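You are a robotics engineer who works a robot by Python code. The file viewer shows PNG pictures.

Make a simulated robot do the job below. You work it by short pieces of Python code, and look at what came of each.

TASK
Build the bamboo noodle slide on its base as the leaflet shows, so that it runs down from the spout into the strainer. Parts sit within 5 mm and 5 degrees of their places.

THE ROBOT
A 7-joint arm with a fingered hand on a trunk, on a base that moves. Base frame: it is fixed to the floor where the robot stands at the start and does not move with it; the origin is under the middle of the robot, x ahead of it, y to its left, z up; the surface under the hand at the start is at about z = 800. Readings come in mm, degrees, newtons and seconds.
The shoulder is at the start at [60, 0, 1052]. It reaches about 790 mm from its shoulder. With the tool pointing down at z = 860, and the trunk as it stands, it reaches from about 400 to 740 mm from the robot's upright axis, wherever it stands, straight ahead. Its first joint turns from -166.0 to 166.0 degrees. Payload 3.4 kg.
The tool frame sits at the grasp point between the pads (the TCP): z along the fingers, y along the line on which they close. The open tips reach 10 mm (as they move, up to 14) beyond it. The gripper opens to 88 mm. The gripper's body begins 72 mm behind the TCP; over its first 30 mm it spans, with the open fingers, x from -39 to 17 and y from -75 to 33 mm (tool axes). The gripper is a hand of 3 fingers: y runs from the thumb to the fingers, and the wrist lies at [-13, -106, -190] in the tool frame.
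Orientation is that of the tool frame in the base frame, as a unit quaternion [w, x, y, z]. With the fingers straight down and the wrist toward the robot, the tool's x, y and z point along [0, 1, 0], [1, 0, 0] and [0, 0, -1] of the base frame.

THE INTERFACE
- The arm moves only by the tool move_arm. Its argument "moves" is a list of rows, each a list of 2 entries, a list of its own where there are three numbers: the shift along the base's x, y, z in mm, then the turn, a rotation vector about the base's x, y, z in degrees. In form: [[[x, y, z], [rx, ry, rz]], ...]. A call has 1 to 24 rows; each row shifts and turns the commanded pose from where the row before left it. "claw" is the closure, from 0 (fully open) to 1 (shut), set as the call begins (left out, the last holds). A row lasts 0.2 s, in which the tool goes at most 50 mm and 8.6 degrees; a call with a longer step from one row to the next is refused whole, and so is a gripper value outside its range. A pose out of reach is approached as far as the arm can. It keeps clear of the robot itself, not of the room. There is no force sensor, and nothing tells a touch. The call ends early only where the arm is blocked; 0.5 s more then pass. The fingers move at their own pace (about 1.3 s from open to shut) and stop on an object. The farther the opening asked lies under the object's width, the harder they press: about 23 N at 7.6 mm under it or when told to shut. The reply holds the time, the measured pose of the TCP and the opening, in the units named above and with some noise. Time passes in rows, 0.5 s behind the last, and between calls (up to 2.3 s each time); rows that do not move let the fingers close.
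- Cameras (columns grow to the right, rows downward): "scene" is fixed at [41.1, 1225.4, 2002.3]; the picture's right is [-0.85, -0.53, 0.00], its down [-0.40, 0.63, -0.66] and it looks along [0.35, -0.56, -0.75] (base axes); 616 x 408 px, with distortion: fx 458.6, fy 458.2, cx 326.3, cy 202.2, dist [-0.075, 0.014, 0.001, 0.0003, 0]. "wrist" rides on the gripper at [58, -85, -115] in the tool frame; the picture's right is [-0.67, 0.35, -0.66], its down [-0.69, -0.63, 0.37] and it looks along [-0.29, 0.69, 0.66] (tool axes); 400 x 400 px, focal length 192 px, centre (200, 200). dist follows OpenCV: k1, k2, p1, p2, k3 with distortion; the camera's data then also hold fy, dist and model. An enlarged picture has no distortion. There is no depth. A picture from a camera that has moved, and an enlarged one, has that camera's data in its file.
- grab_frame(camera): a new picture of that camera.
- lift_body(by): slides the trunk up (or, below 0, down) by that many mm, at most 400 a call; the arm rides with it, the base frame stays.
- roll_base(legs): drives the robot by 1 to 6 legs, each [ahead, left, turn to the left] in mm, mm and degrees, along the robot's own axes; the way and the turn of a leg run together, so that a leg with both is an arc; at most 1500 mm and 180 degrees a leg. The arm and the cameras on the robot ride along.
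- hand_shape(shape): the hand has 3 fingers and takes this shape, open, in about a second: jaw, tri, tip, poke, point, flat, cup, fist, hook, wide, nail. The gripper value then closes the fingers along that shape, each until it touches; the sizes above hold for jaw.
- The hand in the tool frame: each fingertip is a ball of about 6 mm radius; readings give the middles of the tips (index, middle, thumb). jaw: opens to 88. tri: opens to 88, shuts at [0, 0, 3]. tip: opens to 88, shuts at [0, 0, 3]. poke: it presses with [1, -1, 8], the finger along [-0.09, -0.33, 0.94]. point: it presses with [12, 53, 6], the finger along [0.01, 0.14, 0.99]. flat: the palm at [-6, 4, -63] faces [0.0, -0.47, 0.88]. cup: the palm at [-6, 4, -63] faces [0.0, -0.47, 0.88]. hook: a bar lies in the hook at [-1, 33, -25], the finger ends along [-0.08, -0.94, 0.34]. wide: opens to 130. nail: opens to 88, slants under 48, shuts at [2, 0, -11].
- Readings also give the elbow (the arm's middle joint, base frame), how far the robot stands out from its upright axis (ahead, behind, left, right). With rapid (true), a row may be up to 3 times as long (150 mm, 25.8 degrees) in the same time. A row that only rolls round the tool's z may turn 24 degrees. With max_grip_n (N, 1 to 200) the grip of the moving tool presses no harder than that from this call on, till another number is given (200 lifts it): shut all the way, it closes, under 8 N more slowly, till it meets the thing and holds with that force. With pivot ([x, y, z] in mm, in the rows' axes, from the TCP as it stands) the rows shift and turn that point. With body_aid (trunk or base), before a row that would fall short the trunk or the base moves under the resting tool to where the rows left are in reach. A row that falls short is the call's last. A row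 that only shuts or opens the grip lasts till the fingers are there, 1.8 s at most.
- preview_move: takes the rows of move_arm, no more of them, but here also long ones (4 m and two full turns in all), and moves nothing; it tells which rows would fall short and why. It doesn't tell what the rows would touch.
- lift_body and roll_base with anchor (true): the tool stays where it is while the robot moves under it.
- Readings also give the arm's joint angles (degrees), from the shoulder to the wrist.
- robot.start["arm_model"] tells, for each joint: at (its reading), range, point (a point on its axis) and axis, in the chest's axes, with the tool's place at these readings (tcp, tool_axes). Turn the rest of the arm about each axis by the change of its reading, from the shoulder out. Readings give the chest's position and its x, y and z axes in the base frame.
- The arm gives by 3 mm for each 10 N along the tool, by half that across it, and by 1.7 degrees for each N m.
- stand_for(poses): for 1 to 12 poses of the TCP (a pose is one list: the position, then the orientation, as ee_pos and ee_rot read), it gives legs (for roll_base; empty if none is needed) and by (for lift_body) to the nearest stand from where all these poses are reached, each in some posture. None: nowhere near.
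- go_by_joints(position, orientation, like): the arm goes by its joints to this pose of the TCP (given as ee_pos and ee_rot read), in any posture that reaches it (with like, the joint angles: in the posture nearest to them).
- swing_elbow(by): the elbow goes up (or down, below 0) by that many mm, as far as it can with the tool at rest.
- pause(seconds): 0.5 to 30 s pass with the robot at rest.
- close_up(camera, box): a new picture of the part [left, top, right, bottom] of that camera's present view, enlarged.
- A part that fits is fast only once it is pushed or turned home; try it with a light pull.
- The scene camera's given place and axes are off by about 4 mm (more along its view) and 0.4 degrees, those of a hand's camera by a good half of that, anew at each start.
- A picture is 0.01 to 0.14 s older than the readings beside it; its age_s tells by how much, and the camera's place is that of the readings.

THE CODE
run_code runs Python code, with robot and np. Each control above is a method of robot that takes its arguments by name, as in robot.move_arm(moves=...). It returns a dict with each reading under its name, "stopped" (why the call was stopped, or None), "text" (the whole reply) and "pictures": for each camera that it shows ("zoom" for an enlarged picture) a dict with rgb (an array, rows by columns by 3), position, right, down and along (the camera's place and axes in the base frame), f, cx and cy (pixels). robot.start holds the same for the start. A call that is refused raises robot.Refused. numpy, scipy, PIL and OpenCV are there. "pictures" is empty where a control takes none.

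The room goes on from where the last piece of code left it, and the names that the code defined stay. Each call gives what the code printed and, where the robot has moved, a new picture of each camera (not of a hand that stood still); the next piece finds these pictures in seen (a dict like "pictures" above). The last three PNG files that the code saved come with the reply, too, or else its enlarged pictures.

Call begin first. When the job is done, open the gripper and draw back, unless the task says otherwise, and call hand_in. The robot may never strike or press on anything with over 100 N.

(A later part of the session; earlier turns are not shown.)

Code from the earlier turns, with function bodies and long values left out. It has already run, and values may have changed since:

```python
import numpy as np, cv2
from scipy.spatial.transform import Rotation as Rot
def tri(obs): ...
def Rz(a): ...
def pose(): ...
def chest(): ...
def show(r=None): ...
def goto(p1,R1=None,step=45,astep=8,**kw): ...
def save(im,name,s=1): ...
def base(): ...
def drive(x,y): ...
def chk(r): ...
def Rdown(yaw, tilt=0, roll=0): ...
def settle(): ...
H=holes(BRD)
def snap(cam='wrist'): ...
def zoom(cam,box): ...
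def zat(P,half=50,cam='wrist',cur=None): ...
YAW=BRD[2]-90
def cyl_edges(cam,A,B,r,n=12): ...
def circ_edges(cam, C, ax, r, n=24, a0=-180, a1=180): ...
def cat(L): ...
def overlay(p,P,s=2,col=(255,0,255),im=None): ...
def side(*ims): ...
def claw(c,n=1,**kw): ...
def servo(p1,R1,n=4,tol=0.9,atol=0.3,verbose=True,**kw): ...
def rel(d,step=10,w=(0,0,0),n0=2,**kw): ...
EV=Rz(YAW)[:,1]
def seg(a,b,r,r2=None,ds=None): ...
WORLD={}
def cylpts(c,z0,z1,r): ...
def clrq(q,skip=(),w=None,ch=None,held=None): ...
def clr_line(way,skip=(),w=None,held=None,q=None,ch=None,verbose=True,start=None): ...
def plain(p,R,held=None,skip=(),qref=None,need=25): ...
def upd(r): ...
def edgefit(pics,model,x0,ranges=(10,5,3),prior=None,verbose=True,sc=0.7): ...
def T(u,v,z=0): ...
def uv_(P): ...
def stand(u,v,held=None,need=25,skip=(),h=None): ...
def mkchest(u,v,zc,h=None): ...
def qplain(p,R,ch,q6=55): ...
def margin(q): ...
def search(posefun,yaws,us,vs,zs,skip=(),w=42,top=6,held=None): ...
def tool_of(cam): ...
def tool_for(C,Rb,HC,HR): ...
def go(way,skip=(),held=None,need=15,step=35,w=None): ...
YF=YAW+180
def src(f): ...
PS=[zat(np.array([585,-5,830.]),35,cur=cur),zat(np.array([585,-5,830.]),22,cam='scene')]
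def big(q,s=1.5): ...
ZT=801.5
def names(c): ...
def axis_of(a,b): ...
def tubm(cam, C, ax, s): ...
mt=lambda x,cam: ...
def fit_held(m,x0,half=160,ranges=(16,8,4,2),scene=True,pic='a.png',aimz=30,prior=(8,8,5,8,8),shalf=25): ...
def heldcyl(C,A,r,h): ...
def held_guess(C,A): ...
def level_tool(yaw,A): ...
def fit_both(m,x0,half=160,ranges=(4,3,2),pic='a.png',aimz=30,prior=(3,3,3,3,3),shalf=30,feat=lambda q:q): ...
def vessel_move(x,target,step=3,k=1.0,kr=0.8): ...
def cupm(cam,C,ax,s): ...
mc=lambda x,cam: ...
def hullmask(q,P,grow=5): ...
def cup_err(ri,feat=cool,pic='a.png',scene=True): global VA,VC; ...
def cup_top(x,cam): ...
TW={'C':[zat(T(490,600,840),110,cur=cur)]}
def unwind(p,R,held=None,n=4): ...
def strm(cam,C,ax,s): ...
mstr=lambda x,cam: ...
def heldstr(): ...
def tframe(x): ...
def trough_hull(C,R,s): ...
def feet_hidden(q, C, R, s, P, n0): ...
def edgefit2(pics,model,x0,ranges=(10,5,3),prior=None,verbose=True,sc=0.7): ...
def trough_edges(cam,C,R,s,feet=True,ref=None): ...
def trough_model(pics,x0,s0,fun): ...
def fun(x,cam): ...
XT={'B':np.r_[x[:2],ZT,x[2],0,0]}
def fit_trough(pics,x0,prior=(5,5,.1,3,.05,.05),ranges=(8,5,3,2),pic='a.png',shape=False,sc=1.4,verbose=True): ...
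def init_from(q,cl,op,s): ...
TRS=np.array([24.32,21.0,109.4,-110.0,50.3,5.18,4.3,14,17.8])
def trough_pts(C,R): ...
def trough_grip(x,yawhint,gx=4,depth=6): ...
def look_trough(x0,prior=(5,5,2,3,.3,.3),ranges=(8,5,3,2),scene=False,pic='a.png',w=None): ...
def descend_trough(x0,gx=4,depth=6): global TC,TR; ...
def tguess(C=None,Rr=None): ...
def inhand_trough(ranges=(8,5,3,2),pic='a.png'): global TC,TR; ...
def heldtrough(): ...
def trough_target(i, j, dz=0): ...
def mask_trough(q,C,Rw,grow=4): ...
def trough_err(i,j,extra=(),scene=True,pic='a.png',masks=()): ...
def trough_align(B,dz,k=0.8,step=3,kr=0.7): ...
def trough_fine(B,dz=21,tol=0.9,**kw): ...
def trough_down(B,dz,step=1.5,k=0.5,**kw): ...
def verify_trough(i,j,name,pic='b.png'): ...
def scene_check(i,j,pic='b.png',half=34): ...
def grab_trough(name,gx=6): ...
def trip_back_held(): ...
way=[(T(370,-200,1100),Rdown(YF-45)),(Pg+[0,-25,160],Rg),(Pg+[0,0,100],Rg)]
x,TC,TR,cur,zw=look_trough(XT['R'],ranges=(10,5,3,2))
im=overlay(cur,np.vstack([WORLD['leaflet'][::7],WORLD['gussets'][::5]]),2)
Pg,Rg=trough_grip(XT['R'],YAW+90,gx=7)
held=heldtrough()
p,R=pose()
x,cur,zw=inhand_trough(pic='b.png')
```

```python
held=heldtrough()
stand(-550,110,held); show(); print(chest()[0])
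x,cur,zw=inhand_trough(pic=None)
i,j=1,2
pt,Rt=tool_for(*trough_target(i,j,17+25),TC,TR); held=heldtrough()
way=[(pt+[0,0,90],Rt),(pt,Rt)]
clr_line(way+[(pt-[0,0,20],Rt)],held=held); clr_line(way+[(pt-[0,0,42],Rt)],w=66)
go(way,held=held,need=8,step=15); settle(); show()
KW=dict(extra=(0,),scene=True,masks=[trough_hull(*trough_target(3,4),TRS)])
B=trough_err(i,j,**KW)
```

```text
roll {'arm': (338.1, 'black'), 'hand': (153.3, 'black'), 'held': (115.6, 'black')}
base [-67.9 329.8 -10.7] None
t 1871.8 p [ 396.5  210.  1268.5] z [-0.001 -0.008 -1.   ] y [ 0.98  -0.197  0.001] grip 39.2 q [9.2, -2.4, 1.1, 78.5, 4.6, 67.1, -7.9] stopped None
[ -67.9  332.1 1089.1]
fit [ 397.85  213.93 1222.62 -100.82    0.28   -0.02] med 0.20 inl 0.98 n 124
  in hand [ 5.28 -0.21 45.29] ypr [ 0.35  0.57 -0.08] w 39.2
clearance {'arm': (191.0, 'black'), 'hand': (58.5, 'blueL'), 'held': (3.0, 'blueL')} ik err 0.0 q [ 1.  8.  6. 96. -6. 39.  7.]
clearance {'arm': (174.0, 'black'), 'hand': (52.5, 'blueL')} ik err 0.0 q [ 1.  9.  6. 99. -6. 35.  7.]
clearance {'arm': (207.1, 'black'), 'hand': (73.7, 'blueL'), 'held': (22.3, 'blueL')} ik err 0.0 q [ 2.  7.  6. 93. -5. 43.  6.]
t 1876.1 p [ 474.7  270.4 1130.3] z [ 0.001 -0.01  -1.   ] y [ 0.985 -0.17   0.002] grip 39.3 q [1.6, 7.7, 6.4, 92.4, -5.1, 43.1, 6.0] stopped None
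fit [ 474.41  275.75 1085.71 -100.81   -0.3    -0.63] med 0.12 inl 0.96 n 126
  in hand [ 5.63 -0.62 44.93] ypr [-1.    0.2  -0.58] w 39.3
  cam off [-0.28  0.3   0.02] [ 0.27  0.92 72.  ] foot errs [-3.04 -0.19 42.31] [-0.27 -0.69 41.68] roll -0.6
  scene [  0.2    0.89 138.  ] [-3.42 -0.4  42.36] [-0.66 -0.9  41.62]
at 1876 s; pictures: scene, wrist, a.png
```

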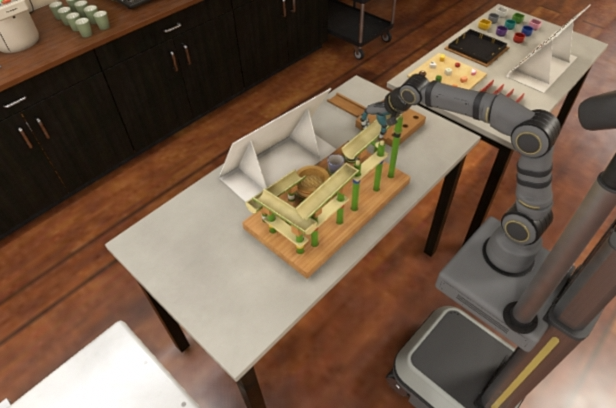

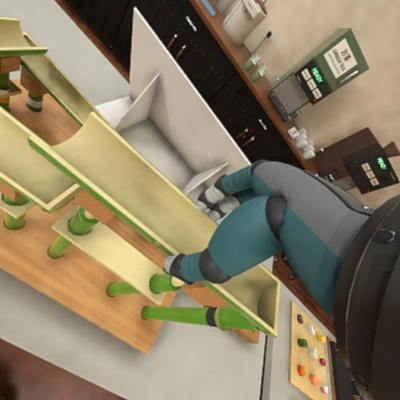

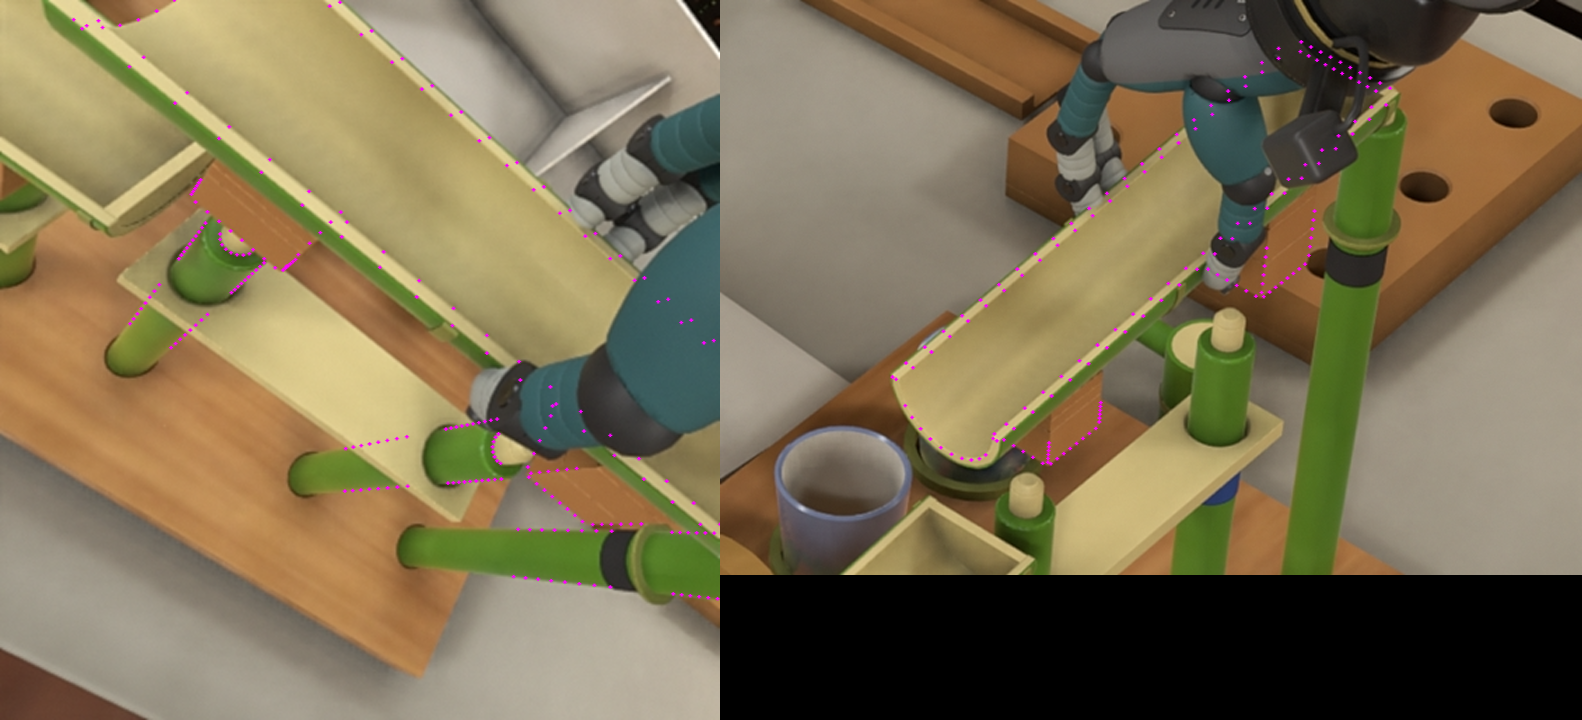

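```python
B=trough_fine(B,**KW)
assert max(np.linalg.norm(e[:2]) for e in B['e'])<1.3
B=trough_down(B,9.5,**KW)
```

```text
fit [ 475.48  275.12 1065.99  -99.12   -1.21   -0.  ] med 0.19 inl 0.99 n 124
  in hand [ 5.1  -0.37 44.99] ypr [-0.32 -0.12 -0.27] w 39.2
  cam off [0.09 0.75 0.  ] [ 0.29  0.89 57.  ] foot errs [-0.59 -1.56 23.56] [-1.31 -1.47 21.02] roll -0.0
  scene [  0.25   0.79 143.  ] [-1.64 -0.83 23.58] [-2.2  -0.77 20.99]
fit [ 476.85  276.15 1063.84  -98.08   -0.17   -0.38] med 0.02 inl 0.98 n 125
  in hand [ 4.5  -0.49 45.01] ypr [ 0.71 -0.27 -0.45] w 39.2
  cam off [ 0.57  1.04 -0.  ] [ 0.27  0.91 56.  ] foot errs [ 1.38 -1.   20.33] [-1.5  -0.56 19.96] roll -0.4
  scene [  0.24   0.86 135.  ] [ 0.91 -0.65 20.41] [-1.96 -0.21 19.89]
fit [ 475.87  276.3  1064.3   -99.09   -0.14   -0.36] med 0.07 inl 0.99 n 123
  in hand [ 4.45 -0.46 44.93] ypr [ 0.75 -0.22 -0.4 ] w 39.2
  cam off [-0.43  0.68 -0.  ] [ 0.25  0.89 56.  ] foot errs [ 0.35 -0.33 20.75] [-0.43 -0.21 20.45] roll -0.4
  scene [  0.25   0.82 139.  ] [-0.19  0.26 20.83] [-1.02  0.39 20.38]
fit [ 476.29  276.28 1056.27  -99.6    -0.11   -0.38] med 0.03 inl 0.99 n 124
  in hand [ 4.75 -0.46 44.88] ypr [ 0.22 -0.15 -0.47] w 39.2
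  cam off [ 0.19  0.73 -0.  ] [ 0.28  0.94 51.  ] foot errs [-0.38 -0.31 12.68] [-0.11 -0.36 12.45] roll -0.4
  scene [  0.24   0.86 138.  ] [-1.24  1.16 12.71] [-1.06  1.13 12.42]
at 1884 s; pictures: scene, wrist, a.png
```

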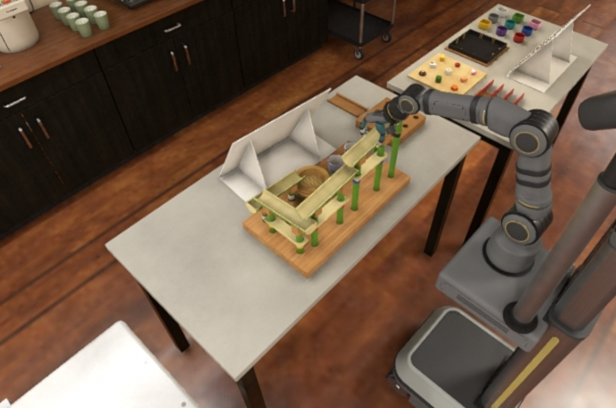

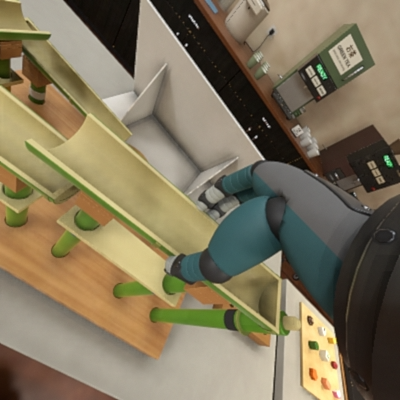

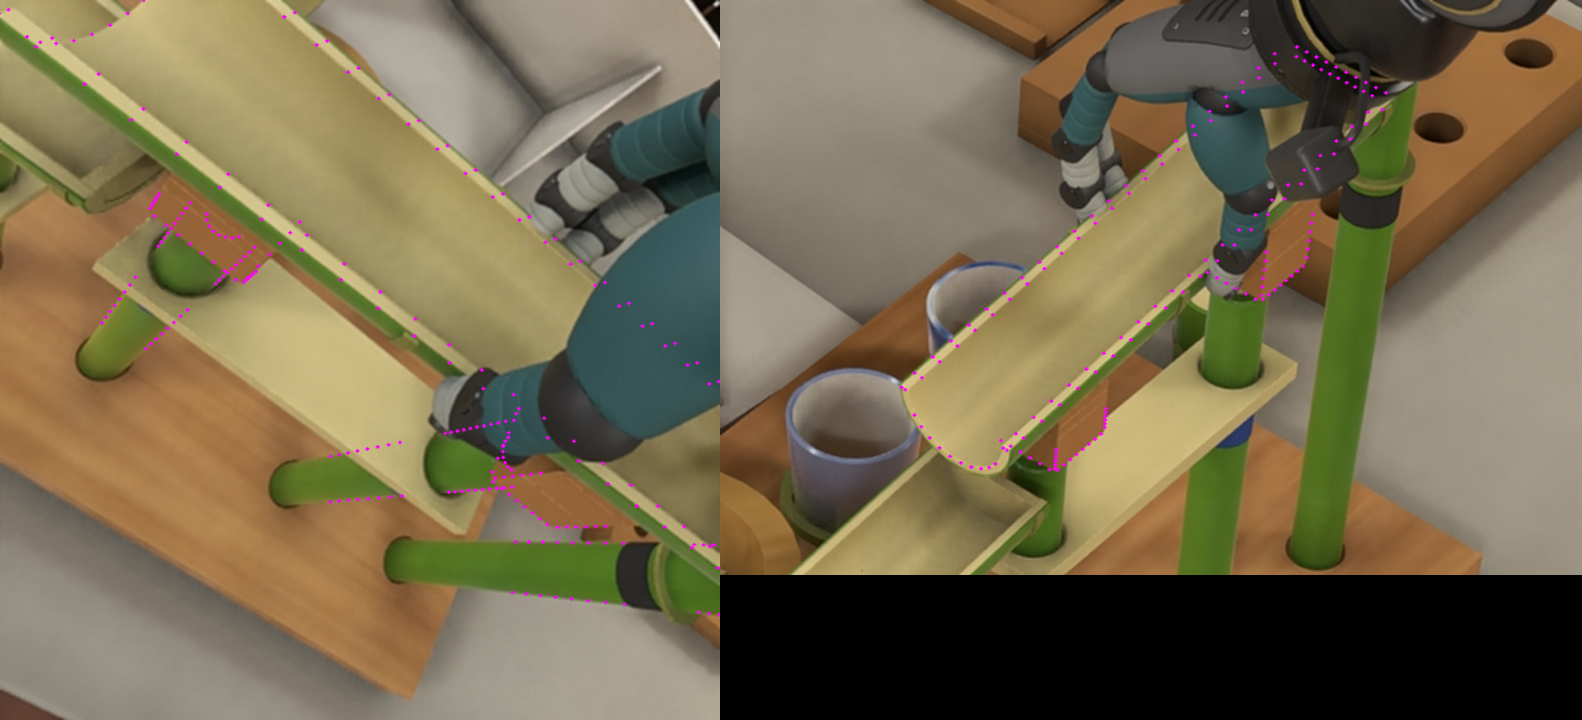

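```python
B=trough_down(B,7,**KW)
assert max(e[2] for e in B['e'])<8
B=trough_down(B,np.mean([e[2] for e in B['e']])+0.3,**KW)
B=trough_down(B,1.8,k=0,step=1,**KW)
assert max(e[2] for e in B['e'])<2.5
claw(0.22,3); rel([0,0,30],6); rel([0,0,70],15)
WORLD['trBlue']=trough_pts(*trough_target(1,2))
go([(T(-50,40,1260),Rdown(YAW))],step=25); stand(-550,-200); settle(); show()
scene_check(1,2)
```

```text
fit [ 475.18  275.55 1048.4   -99.64   -0.     -0.4 ] med 0.08 inl 0.98 n 125
  in hand [ 4.88 -0.46 44.85] ypr [ 0.21 -0.04 -0.5 ] w 39.2
  cam off [-0.8   0.29 -0.  ] [ 0.25  0.93 46.  ] foot errs [-0.55 -0.6   4.71] [-0.19 -0.66  4.7 ] roll -0.4
  scene [  0.2    0.87 144.  ] [-1.47  1.01  4.71] [-1.22  0.97  4.69]
fit [ 476.44  276.33 1043.67  -99.63    0.24   -0.26] med 0.20 inl 0.94 n 125
  in hand [ 5.08 -0.26 44.52] ypr [ 0.17  0.13 -0.3 ] w 39.1
  cam off [ 0.51  0.93 -0.  ] [ 0.24  1.   43.  ] foot errs [-0.58 -0.46 -0.28] [-0.26 -0.52  0.23] roll -0.3
  scene [  0.24   0.86 142.  ] [-0.88 -0.34 -0.24] [-0.68 -0.37  0.19]
fit [ 477.33  276.76 1044.82  -99.52    0.16   -0.31] med 0.19 inl 0.99 n 124
  in hand [ 5.01 -0.31 43.99] ypr [ 0.1   0.15 -0.43] w 39.2
  cam off [ 0.99  0.94 -0.  ] [ 0.29  1.   44.  ] foot errs [-0.06 -0.06  0.95] [ 0.04 -0.07  1.29] roll -0.3
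  scene [  0.25   0.86 145.  ] [-0.83  1.35  1.02] [-0.41  1.28  1.23]
claw 0.22 w 69.8 [[5.3, 40.5, 2.9], [-9.8, 40.3, 3.3], [0.1, -40.7, 3.0]] None
clearance {'arm': (256.9, 'trBlue'), 'hand': (91.7, 'trBlue')} ik err 0.0 q [ 12.   2.  -1.  75.   9.  67. -15.]
roll {'arm': (318.8, 'black'), 'hand': (131.7, 'black')}
base [-122.8   27.3  -10.6] None
t 1898.1 p [ 355.  -120.6 1259.4] z [ 0.001 -0.002 -1.   ] y [ 0.986 -0.165  0.002] grip 69.8 q [12.2, 1.9, -0.6, 75.6, 9.3, 66.5, -15.1] stopped None
scene 1 2 [-0.52 -0.18  0.15 -0.09 -0.   -0.  ] [  0.04   0.95 169.  ]
at 1898 s; pictures: scene, wrist, a.png, b.png
```

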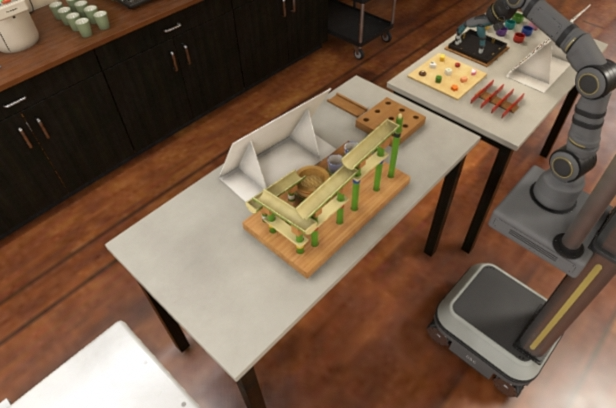

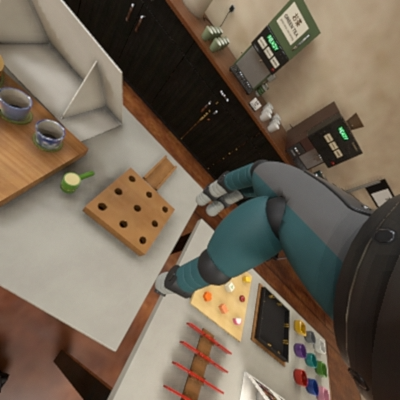

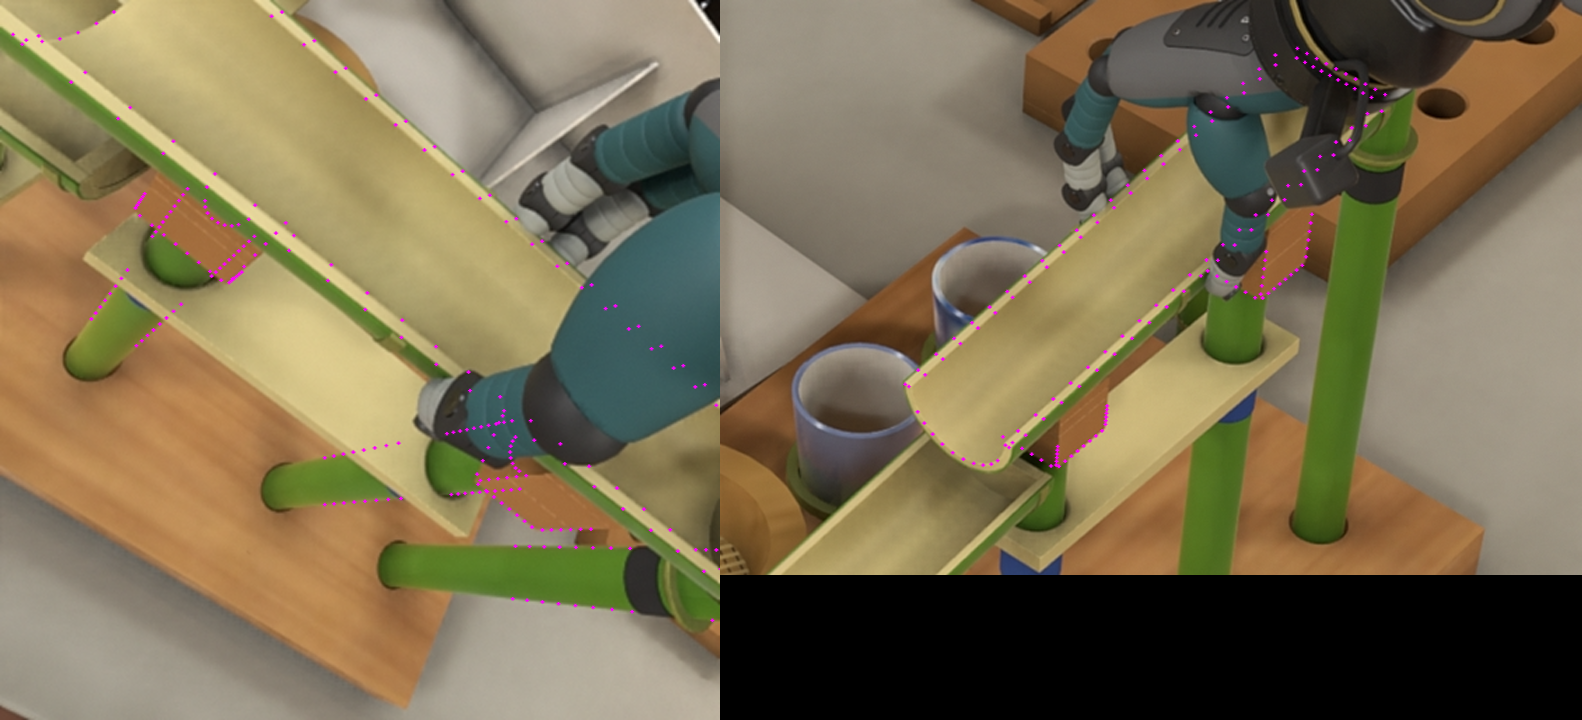

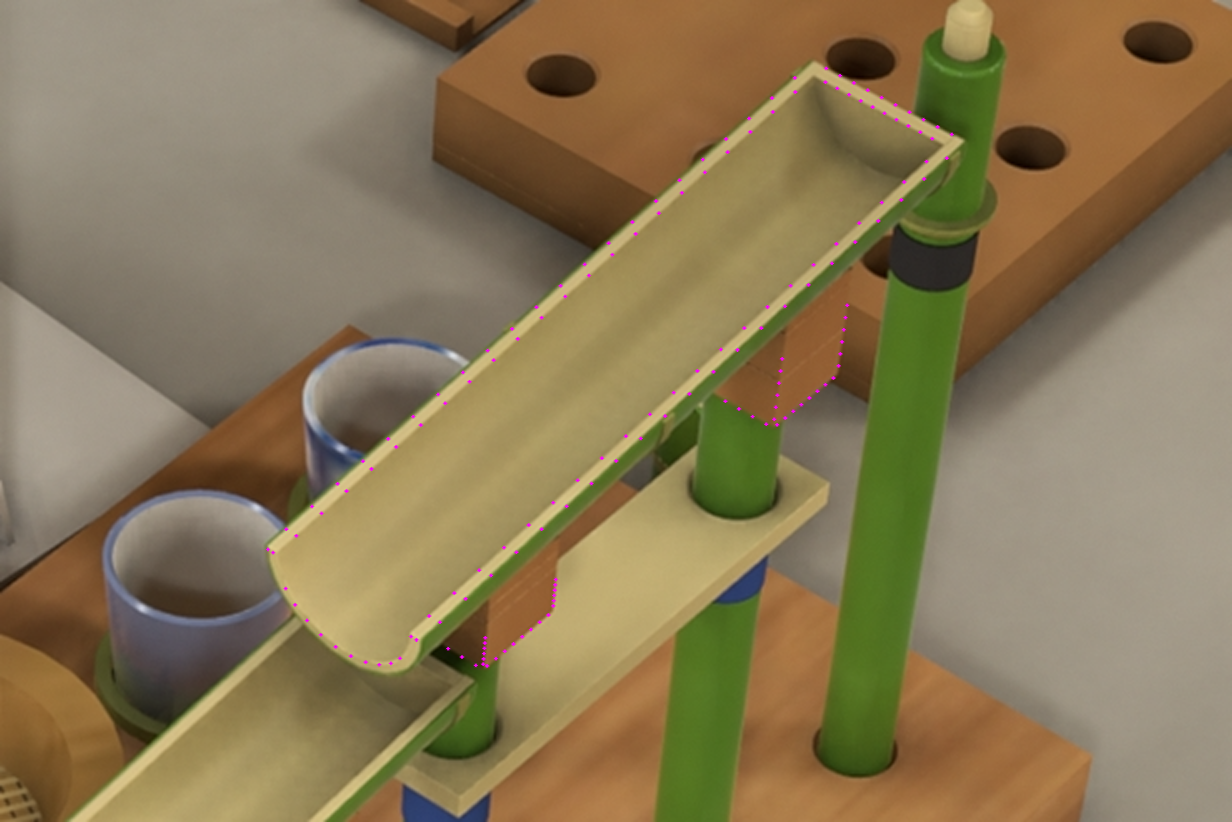

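```python
stand(-420,-210); upd(robot.lift_body(by=-50))
go([(T(90,-230,1100),Rdown(YAW+30)),(T(110,-170,950),Rdown(YAW+45))],step=25); settle(); show()
cur=snap(); PS.append(zat(np.array([575,16,830.]),70,cur=cur))
save(side(big(PS[-1],2),big(PS[0],1.5)),'a.png')
SP=np.array([561,18.])
print('pick -90'); o=search(lambda y:(np.r_[SP,835],Rdown(y)),[YAW-90,YAW-75],[-380],[-210,-120,0],[1150,1230,1300],w=60,top=3,skip=('spout',))
print('pick +'); o=search(lambda y:(np.r_[SP,835],Rdown(y)),[YAW+70,YAW+90],[-420,-380],[-210,-120],[1017,1080],w=60,top=3,skip=('spout',))
print('place +150'); o=search(lambda y:(T(0,0,1135),Rdown(y)),[YAW+150,YAW+165],[-380],[-210,-120],[1150,1230,1300],w=60,top=3,skip=('black',))
```

```text
roll {'arm': (309.8, 'table'), 'hand': (286.8, 'black')}
base [  4.6  -3.3 -10.5] None
clearance {'arm': (196.1, 'black'), 'hand': (86.0, 'spout')} ik err 0.0 q [ 10.  20.   6. 101.  41.  42. -78.]
t 1904.7 p [533.8 -52.7 949. ] z [-0.005 -0.002 -1.   ] y [ 0.814  0.581 -0.005] grip 69.8 q [10.3, 20.8, 6.1, 100.3, 40.4, 41.8, -77.8] stopped None
pick -90
(3.9, np.float64(-99.46837887184434), -380, 0, 1300, {'arm': (-23.4, 'trBlue'), 'hand': (5.9, 'rack')}, array([-29.,  95., -40.,  68.,  12.,  35., 105.]))
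(3.1, np.float64(-99.46837887184434), -380, 0, 1230, {'arm': (-25.4, 'trBlue'), 'hand': (5.9, 'rack')}, array([-33.,  83., -42.,  81.,  13.,  35.,  99.]))
(-2.8, np.float64(-99.46837887184434), -380, 0, 1150, {'arm': (-31.3, 'trBlue'), 'hand': (5.9, 'rack')}, array([-36.,  69., -45.,  91.,   9.,  37.,  95.]))
pick +
(63.7, np.float64(60.53162112815566), -420, -210, 1017, {'arm': (130.1, 'rack'), 'hand': (6.8, 'board')}, array([ 28.,  49.,  41.,  88.,   8.,  39., -77.]))
(63.7, np.float64(60.53162112815566), -420, -210, 1080, {'arm': (130.1, 'rack'), 'hand': (6.8, 'board')}, array([ 29.,  60.,  43.,  86.,  -1.,  33., -76.]))
(63.7, np.float64(60.53162112815566), -420, -120, 1017, {'arm': (129.7, 'rack'), 'hand': (6.8, 'board')}, array([ 38.,  50.,  40.,  85.,   9.,  46., -87.]))
place +150
(94.2, np.float64(155.53162112815568), -380, -210, 1300, {'arm': (184.9, 'black'), 'hand': (27.1, 'trBlue')}, array([   2.,   46.,   37.,   85.,    0.,   82., -133.]))
(94.2, np.float64(155.53162112815568), -380, -120, 1300, {'arm': (185.1, 'black'), 'hand': (27.1, 'trBlue')}, array([  15.,   41.,   38.,   95.,   -3.,   82., -142.]))
(93.7, np.float64(155.53162112815568), -380, -210, 1230, {'arm': (184.9, 'black'), 'hand': (27.1, 'trBlue')}, array([   0.,   38.,   36.,   82.,    6.,   91., -132.]))
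at 1905 s; pictures: scene, wrist, a.png
```

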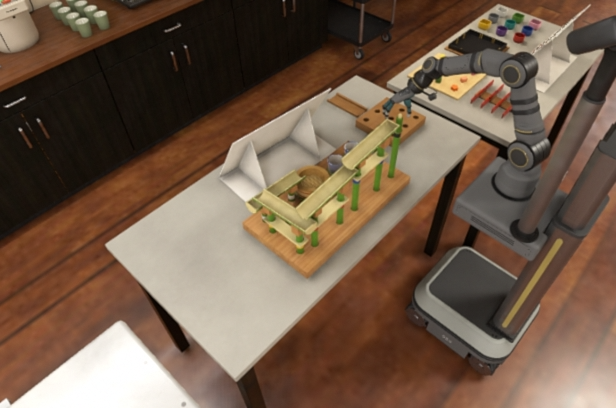

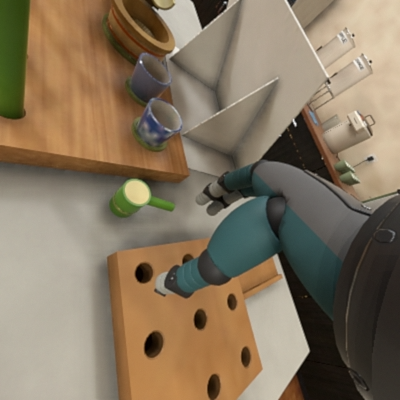

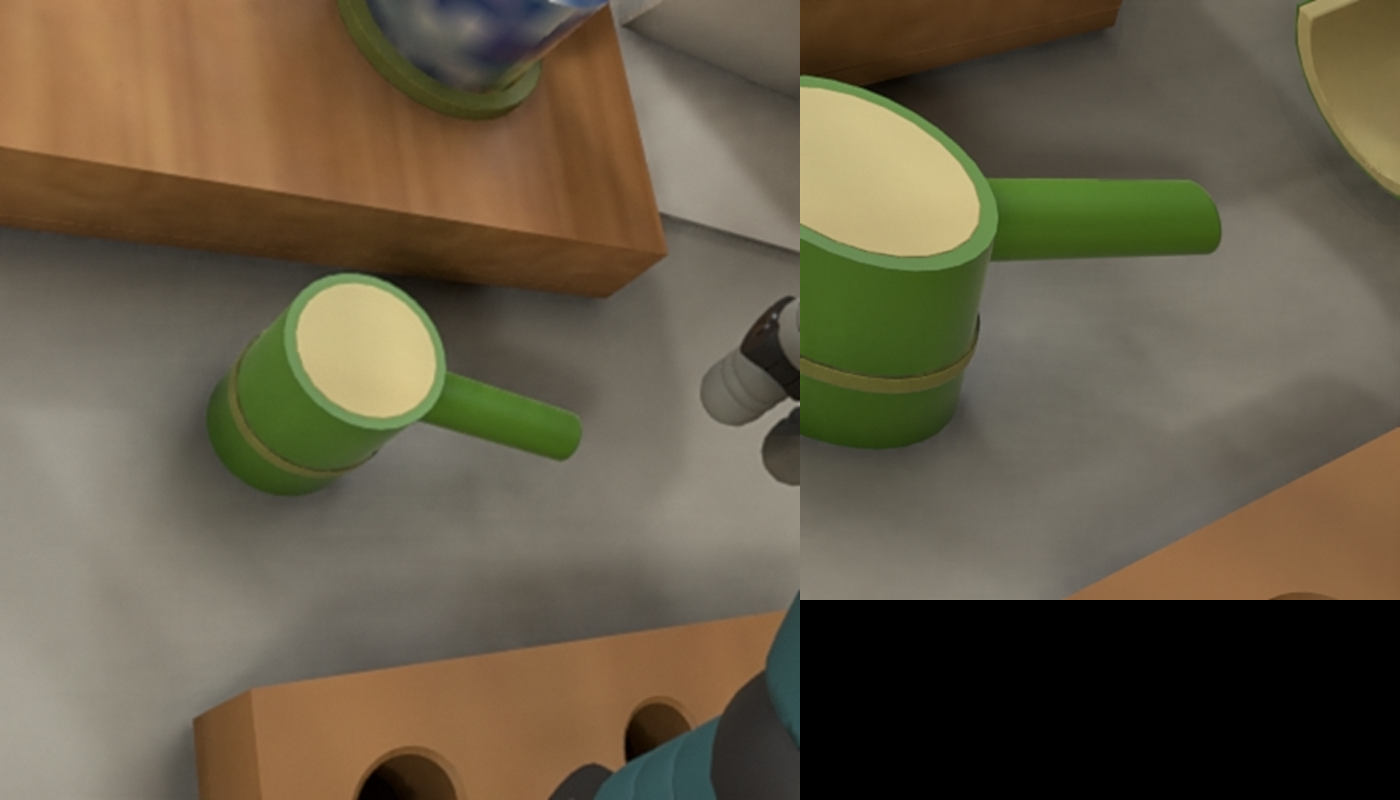

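```python
def spout_edges(cam,C,R,s,part='all'):
    r,h,rc,rn,L,zn,sl=s; ax=R[:,2]; d=R@[np.cos(np.radians(sl)),0,-np.sin(np.radians(sl))]; N0_=C+ax*zn
    E=[circ_edges(cam,C+ax*(h+0.2),ax,rc,24),circ_edges(cam,C+ax*h,ax,r,14,95,265),circ_edges(cam,C,ax,r,12,-70,70),cyl_edges(cam,C+ax*2,C+ax*11,r,3),cyl_edges(cam,C+ax*21,C+ax*(h-3),r,7),
       cyl_edges(cam,N0_+d*(r+10),N0_+d*(L-2),rn,12),circ_edges(cam,N0_+d*L,d,rn,6,-60,60)]
    return cat(E)
g0=tri([(PS[-1],366/2,348/2),(TW['R'][0],678/2,157/2)]); g1=tri([(PS[-1],572/2,440/2),(TW['R'][0],597/2,215/2)]); print(g0,g1)
d=g1[0]-g0[0]
pics=[PS[0],PS[2],PS[3],TW['R'][0],PS[1]]; ids={id(q['rgb']):i for i,q in enumerate(pics)}
pics[4]=hullmask(hullmask(PS[1],cylpts(H[1],900,1061,12)),WORLD['braceB'])
def m(x,cam):
    i=ids[id(cam['rgb'])]; return spout_edges(cam,np.r_[x[:2],ZT]+x[10+3*i:13+3*i],Rz(x[2]),x[3:10])
x=edgefit(pics,m,np.r_[g0[0][:2],np.degrees(np.arctan2(d[1],d[0])),18,g0[0][2]-ZT,15.5,6.5,np.linalg.norm(d[:2]),g1[0][2]-ZT+6,8,np.zeros(15)],ranges=(14,8,4,2),prior=[3,3,3,2,3,2,1,4,4,5]+[.3]*15)
save(side(*[overlay(q,m(x,q)[0],1.3) for q in pics[:3]]),'a.png'); save(side(*[overlay(q,m(x,q)[0],1.5) for q in pics[3:]]),'b.png')
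```

```text
(array([556.835,  20.228, 853.738]), [1.9, 1.9]) (array([619.974,  -3.636, 834.585]), [0.5, 0.5])
fit [557.44  21.62 -20.38  18.94  50.31  16.44   6.88  67.22  38.52   8.24  -0.23  -0.04  -0.17  -0.46   0.74  -0.24   0.91   0.52   0.72  -0.11  -1.05  -0.21  -0.11  -0.16
   0.11] med 0.24 inl 0.93 n 398
at 1905 s; pictures: a.png, b.png
```

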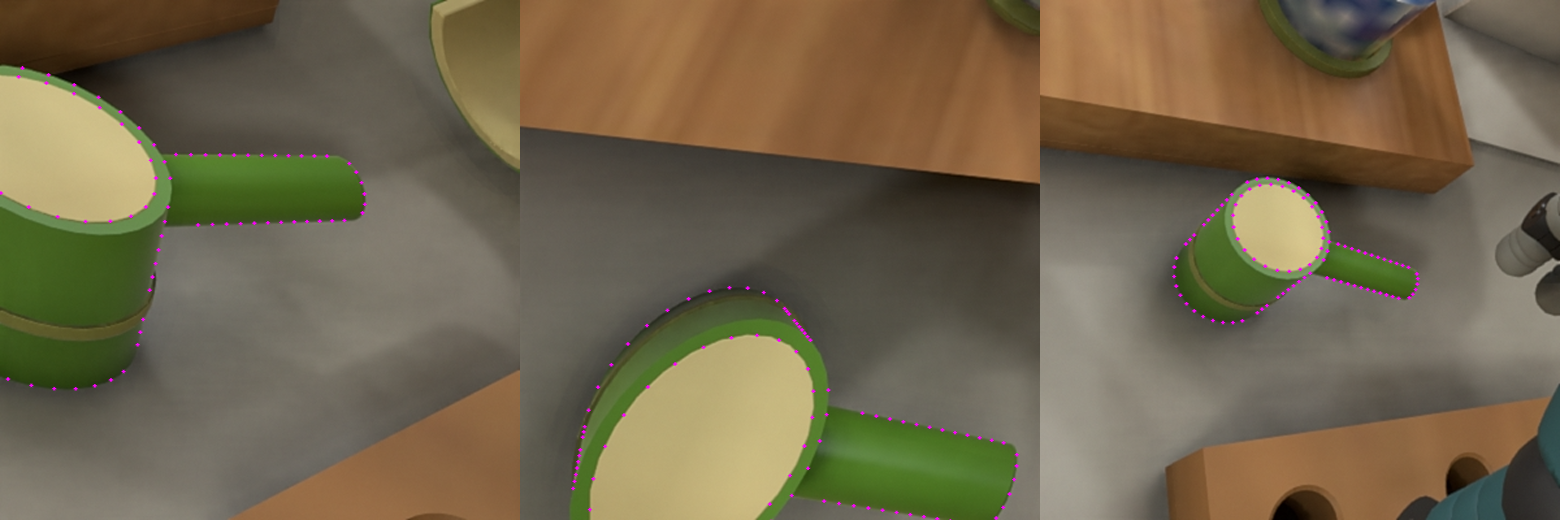

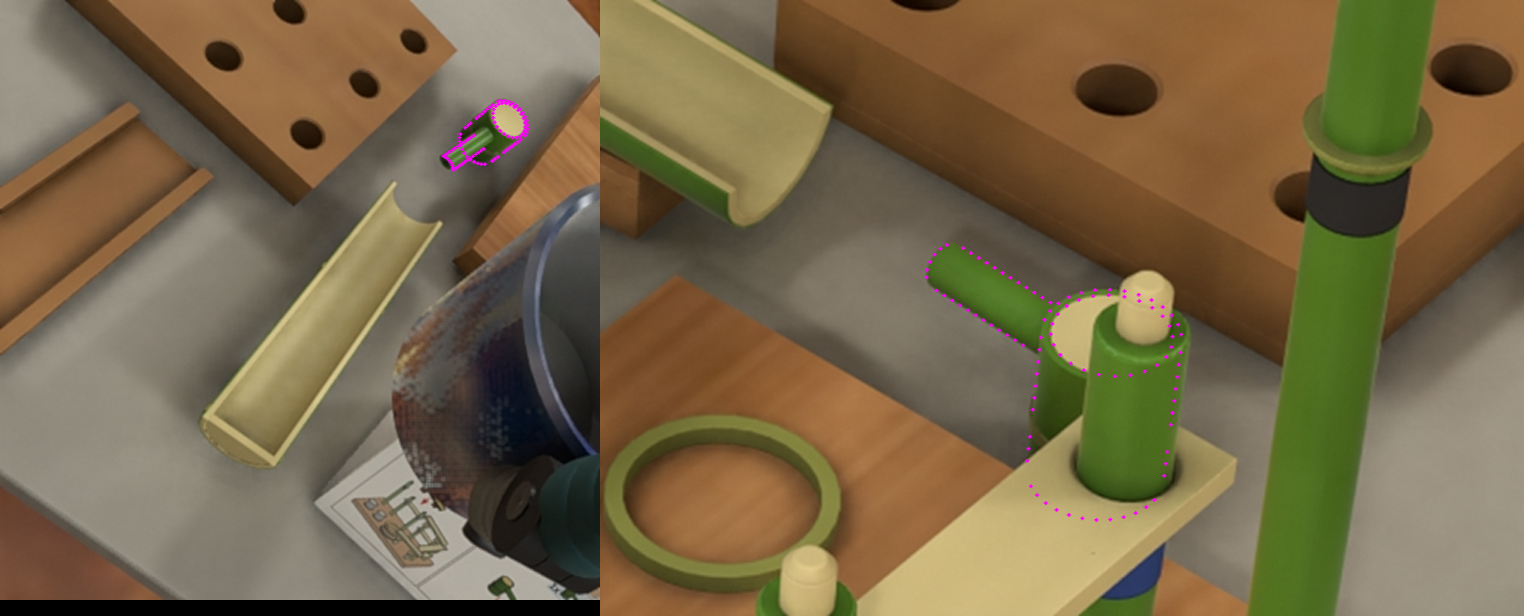

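```python
SPS=x[3:10].copy(); XS=np.r_[x[:2],ZT,x[2],0,0]; print(uv_(XS),XS[3]-YAW)
def spout_pts(C,R):
    d=R@[np.cos(np.radians(SPS[6])),0,-np.sin(np.radians(SPS[6]))]; N_=C+R[:,2]*SPS[5]
    return np.vstack([heldcyl(C,R[:,2],19,50.3),seg(N_+d*19,N_+d*62,7)])
WORLD['spout']=np.vstack([cylpts(XS,ZT,ZT+50.3,19),spout_pts(*tframe(XS))[-8:,:3]+[0,0,7]])
go([(T(110,-170,1060),Rdown(YAW+67))],step=25)
r=upd(robot.lift_body(by=230)); show(); print(chest()[0],r['text'][:300])
way=[(T(60,-120,1290),Rdown(YAW+120)),(T(0,0,1270),Rdown(YAW+168)),(T(0,0,1150),Rdown(YAW+168))]
clr_line(way,skip=('black',),w=56)
p,R=pose(); rows=[]
for p1,R1 in way:
    rows.append([list(map(float,p1-p)),list(map(float,np.degrees(Rot.from_matrix(R1@R.T).as_rotvec())))]); p,R=p1,R1
print(robot.preview_move(moves=rows)['text'])
```

```text
[121.825 -92.466] -10.916593890862096
clearance {'arm': (204.7, 'black'), 'hand': (109.0, 'spout')} ik err 0.0 q [ 13.  23.   7.  76.  34.  73. -82.]
t 1907.7 p [ 533.   -52.8 1139.7] z [ 0.001 -0.002 -1.   ] y [ 0.541  0.841 -0.001] grip 69.8 q [13.7, 23.0, 9.3, 76.2, 33.3, 72.4, -81.4] stopped None
[   2.8   -2.7 1116.6] t: 1907.7
ee_pos: [533.0, -52.8, 1139.7]
ee_rot: [0.001, 0.282, 0.959, -0.001]
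grip_width: 69.8
shape: jaw
fingertips: [[5.3, 40.5, 2.9], [-8.7, 39.8, 2.7], [0.1, -40.7, 3.0]]
joint angles: [13.7, 23.0, 9.3, 76.2, 33.3, 72.4, -81.4]
elbow: [186.0, -62.9, 1343.0]
out of reach, approached as far as th
clearance {'arm': (180.4, 'black'), 'hand': (36.4, 'trBlue')} ik err 31.0 q [   0.   42.   48.   56.   -0.  112. -124.]
would fall short: row 1, 2, 3 (row 1: joint 6 at its end (1 is at the shoulder); short by 46.0 mm and 15.0 degrees; no clear posture reaches the last pose from here; it does with the base 100.0 mm ahead and 0.0 to the left; it does with the tool turned by [-5.0, -14.0, 0.0] degrees about the base axes; with body_aid the robot looks for a place from which the rows are in reach)
fingertips at the last pose, as now bent (base frame): [[413.0, 143.0, 1147.0], [418.0, 156.0, 1147.0], [490.0, 119.0, 1147.0]]
at 1908 s; pictures: scene, wrist
```

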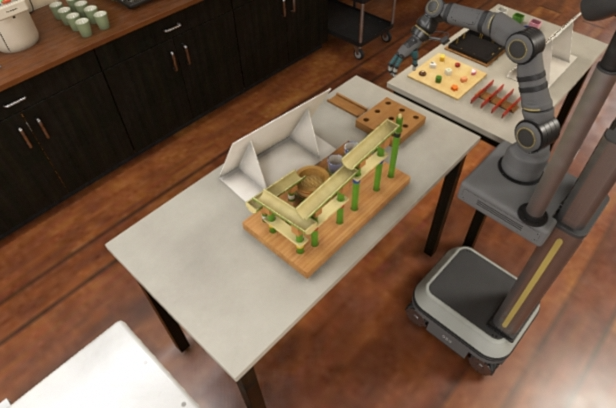

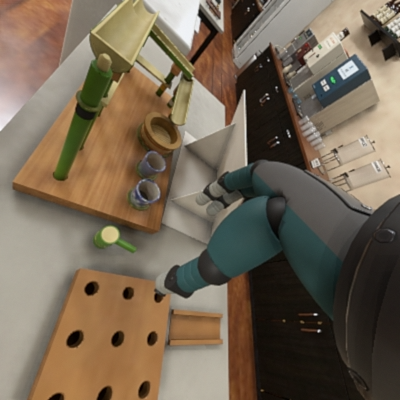

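```python
show()
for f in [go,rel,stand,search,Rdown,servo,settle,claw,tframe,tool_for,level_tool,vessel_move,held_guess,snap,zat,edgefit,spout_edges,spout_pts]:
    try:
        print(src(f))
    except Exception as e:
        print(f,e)
```

```text
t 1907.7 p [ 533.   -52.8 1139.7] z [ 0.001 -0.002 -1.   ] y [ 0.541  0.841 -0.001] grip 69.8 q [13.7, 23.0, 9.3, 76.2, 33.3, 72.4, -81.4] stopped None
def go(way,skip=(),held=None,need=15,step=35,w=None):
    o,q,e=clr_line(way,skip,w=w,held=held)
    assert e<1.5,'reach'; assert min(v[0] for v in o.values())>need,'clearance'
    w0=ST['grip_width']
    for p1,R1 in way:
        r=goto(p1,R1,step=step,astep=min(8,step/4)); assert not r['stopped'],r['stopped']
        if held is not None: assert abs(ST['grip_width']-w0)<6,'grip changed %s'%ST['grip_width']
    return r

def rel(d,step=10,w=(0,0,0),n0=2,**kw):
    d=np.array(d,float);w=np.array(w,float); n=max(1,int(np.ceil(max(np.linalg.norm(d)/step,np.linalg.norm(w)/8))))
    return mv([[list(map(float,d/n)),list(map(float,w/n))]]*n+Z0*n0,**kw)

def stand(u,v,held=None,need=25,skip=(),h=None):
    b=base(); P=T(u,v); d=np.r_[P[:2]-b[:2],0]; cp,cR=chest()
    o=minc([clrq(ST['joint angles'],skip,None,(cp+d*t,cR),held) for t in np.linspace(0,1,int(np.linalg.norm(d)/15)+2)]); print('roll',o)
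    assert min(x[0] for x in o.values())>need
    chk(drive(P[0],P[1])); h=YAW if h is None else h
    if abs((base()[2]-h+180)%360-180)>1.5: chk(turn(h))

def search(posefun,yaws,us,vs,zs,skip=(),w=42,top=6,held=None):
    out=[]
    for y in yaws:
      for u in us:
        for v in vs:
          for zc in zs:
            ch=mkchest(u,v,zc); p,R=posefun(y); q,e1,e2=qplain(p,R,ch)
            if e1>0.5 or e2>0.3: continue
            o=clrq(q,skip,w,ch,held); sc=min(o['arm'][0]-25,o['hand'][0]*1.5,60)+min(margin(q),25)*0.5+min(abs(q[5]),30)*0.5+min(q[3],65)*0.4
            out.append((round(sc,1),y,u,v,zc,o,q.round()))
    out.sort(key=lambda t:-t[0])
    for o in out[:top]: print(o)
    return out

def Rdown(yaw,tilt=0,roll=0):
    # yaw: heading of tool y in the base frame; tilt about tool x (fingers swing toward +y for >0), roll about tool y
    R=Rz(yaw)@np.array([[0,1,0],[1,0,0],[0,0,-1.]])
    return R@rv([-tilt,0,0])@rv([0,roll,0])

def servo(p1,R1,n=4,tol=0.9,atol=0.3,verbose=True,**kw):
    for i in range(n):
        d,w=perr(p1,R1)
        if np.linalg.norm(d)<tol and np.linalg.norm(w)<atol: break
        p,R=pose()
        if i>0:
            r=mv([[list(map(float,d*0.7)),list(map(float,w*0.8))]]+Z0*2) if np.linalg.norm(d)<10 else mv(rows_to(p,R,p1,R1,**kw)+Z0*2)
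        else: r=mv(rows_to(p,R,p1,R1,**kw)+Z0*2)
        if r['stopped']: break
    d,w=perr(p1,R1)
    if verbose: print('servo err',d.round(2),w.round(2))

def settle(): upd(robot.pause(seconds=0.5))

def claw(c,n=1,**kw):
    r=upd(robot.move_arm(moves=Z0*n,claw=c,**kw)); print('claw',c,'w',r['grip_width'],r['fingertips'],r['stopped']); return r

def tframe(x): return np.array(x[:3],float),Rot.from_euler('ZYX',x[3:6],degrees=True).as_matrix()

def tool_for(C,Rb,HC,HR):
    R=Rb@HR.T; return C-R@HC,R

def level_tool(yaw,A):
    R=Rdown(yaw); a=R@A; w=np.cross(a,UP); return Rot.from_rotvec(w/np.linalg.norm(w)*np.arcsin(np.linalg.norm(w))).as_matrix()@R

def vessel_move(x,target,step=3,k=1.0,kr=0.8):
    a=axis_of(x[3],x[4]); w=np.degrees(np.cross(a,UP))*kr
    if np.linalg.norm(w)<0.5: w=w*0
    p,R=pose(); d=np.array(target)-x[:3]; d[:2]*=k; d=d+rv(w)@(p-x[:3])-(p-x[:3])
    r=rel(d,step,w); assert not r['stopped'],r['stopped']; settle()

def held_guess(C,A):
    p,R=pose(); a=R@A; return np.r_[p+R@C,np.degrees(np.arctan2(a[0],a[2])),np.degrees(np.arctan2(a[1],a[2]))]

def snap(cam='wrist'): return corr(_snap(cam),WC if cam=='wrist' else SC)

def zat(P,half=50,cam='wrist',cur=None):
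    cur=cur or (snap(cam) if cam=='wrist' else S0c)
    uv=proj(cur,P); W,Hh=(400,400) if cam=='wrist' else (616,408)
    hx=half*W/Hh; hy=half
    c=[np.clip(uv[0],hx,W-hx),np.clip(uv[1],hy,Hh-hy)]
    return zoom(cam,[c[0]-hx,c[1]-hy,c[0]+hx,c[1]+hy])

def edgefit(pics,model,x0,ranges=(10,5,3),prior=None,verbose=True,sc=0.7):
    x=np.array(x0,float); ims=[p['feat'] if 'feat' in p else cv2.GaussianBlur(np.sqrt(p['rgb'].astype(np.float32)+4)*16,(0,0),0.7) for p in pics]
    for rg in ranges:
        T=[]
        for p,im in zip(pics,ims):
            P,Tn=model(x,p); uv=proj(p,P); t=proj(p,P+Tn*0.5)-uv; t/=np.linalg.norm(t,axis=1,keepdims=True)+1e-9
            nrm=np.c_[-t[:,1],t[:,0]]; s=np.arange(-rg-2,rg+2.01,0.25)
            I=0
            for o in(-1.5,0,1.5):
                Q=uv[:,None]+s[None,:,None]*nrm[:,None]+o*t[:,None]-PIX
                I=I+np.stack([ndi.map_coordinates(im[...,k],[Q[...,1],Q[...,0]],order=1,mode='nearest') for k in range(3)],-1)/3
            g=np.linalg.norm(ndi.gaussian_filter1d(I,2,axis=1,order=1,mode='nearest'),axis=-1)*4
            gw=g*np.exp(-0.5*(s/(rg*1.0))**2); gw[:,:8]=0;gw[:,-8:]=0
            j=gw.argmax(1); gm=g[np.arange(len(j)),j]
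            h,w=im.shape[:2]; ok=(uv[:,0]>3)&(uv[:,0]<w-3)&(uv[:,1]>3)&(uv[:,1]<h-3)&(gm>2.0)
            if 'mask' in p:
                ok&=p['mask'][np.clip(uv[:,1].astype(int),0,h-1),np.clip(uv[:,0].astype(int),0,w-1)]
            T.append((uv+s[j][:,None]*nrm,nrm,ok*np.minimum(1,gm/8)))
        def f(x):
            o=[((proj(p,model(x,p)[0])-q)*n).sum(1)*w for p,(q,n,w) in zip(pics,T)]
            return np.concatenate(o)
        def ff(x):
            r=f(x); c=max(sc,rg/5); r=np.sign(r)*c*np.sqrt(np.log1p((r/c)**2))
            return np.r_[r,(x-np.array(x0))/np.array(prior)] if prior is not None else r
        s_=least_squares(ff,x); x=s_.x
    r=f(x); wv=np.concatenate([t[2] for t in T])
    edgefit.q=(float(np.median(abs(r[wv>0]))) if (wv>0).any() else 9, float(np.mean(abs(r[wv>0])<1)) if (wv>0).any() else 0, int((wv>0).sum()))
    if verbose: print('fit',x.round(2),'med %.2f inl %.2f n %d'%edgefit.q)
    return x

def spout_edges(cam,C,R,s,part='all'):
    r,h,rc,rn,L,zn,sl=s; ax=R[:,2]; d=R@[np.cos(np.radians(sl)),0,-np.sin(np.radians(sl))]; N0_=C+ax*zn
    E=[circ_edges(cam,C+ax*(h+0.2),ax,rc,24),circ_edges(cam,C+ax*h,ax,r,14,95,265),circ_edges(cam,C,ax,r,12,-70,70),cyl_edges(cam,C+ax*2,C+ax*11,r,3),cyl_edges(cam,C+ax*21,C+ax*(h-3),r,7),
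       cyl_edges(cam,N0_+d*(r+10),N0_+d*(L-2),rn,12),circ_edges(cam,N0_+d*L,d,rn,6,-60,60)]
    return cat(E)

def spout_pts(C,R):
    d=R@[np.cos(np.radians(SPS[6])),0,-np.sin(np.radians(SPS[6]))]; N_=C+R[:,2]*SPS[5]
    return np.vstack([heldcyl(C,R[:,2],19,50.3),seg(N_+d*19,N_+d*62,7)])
at 1908 s; pictures: none, as the robot has not moved
```

```python
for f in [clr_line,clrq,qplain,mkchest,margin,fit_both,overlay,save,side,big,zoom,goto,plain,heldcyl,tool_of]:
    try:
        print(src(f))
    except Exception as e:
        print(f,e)
print(list(WORLD.keys()))
import os,glob
print(os.getcwd(), sorted(glob.glob('*.png'))[:100])
print(base(),uv_(base()[:2]) if True else None, chest()[0])
```

```text
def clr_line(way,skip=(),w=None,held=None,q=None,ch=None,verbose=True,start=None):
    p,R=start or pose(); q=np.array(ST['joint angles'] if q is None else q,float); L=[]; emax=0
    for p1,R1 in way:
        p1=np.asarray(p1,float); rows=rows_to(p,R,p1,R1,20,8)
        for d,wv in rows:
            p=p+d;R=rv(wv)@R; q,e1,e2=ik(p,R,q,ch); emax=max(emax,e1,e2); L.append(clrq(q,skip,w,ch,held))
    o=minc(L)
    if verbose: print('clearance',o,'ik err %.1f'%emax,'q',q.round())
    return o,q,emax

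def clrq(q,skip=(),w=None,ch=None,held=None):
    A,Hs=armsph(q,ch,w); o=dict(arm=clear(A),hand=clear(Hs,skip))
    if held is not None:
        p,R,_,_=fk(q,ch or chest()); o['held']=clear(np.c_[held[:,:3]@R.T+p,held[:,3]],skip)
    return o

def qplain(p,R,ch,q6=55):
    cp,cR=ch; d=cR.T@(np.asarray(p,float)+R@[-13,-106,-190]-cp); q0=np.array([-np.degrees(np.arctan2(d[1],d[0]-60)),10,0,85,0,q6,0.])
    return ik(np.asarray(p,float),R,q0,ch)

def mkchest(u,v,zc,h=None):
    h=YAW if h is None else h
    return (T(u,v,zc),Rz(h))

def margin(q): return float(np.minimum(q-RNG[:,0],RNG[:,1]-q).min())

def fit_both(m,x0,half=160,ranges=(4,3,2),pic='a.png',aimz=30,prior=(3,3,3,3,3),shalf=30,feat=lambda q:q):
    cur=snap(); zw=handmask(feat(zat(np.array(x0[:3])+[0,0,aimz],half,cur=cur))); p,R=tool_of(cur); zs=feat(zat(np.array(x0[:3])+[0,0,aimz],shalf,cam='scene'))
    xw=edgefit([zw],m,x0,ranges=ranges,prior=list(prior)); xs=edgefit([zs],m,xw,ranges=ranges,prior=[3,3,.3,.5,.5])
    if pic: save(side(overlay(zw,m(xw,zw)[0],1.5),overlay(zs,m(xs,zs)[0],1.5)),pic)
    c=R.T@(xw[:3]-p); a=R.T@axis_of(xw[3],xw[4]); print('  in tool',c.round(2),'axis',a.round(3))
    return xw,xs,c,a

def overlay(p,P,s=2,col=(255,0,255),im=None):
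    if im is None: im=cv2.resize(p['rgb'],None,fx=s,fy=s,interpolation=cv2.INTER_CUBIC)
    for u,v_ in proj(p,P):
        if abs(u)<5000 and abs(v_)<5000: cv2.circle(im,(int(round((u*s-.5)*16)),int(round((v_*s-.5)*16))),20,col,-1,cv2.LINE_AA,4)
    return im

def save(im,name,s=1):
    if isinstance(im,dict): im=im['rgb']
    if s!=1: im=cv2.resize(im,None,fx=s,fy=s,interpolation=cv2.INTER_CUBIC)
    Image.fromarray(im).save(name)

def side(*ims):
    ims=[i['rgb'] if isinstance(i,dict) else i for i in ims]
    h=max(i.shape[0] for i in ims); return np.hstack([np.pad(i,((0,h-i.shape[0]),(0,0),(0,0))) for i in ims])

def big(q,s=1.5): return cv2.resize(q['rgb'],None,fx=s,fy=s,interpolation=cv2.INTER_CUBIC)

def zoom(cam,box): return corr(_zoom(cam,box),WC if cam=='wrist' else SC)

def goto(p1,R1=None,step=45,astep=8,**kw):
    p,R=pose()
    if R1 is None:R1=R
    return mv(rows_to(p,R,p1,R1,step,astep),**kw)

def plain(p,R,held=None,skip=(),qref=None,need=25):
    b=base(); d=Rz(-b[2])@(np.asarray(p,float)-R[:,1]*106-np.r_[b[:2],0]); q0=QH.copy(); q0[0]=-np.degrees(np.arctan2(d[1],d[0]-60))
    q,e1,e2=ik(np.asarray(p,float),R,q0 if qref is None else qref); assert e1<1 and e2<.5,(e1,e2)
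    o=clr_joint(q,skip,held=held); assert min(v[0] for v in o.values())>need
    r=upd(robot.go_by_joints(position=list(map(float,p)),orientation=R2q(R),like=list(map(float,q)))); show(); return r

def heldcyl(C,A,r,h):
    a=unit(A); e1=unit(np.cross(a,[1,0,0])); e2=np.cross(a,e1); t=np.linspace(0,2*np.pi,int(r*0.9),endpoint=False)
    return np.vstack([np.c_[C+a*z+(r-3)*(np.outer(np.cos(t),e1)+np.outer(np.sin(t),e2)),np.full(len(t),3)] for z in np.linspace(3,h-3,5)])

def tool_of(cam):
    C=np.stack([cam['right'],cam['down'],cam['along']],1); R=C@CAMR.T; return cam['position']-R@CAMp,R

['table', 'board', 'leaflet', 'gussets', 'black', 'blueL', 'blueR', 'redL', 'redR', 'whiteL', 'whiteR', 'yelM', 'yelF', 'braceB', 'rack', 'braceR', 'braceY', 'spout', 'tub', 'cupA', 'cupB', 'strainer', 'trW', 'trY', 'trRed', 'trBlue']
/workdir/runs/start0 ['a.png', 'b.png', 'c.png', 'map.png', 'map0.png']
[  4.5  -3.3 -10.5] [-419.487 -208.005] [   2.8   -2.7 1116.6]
at 1908 s; pictures: none, as the robot has not moved
```

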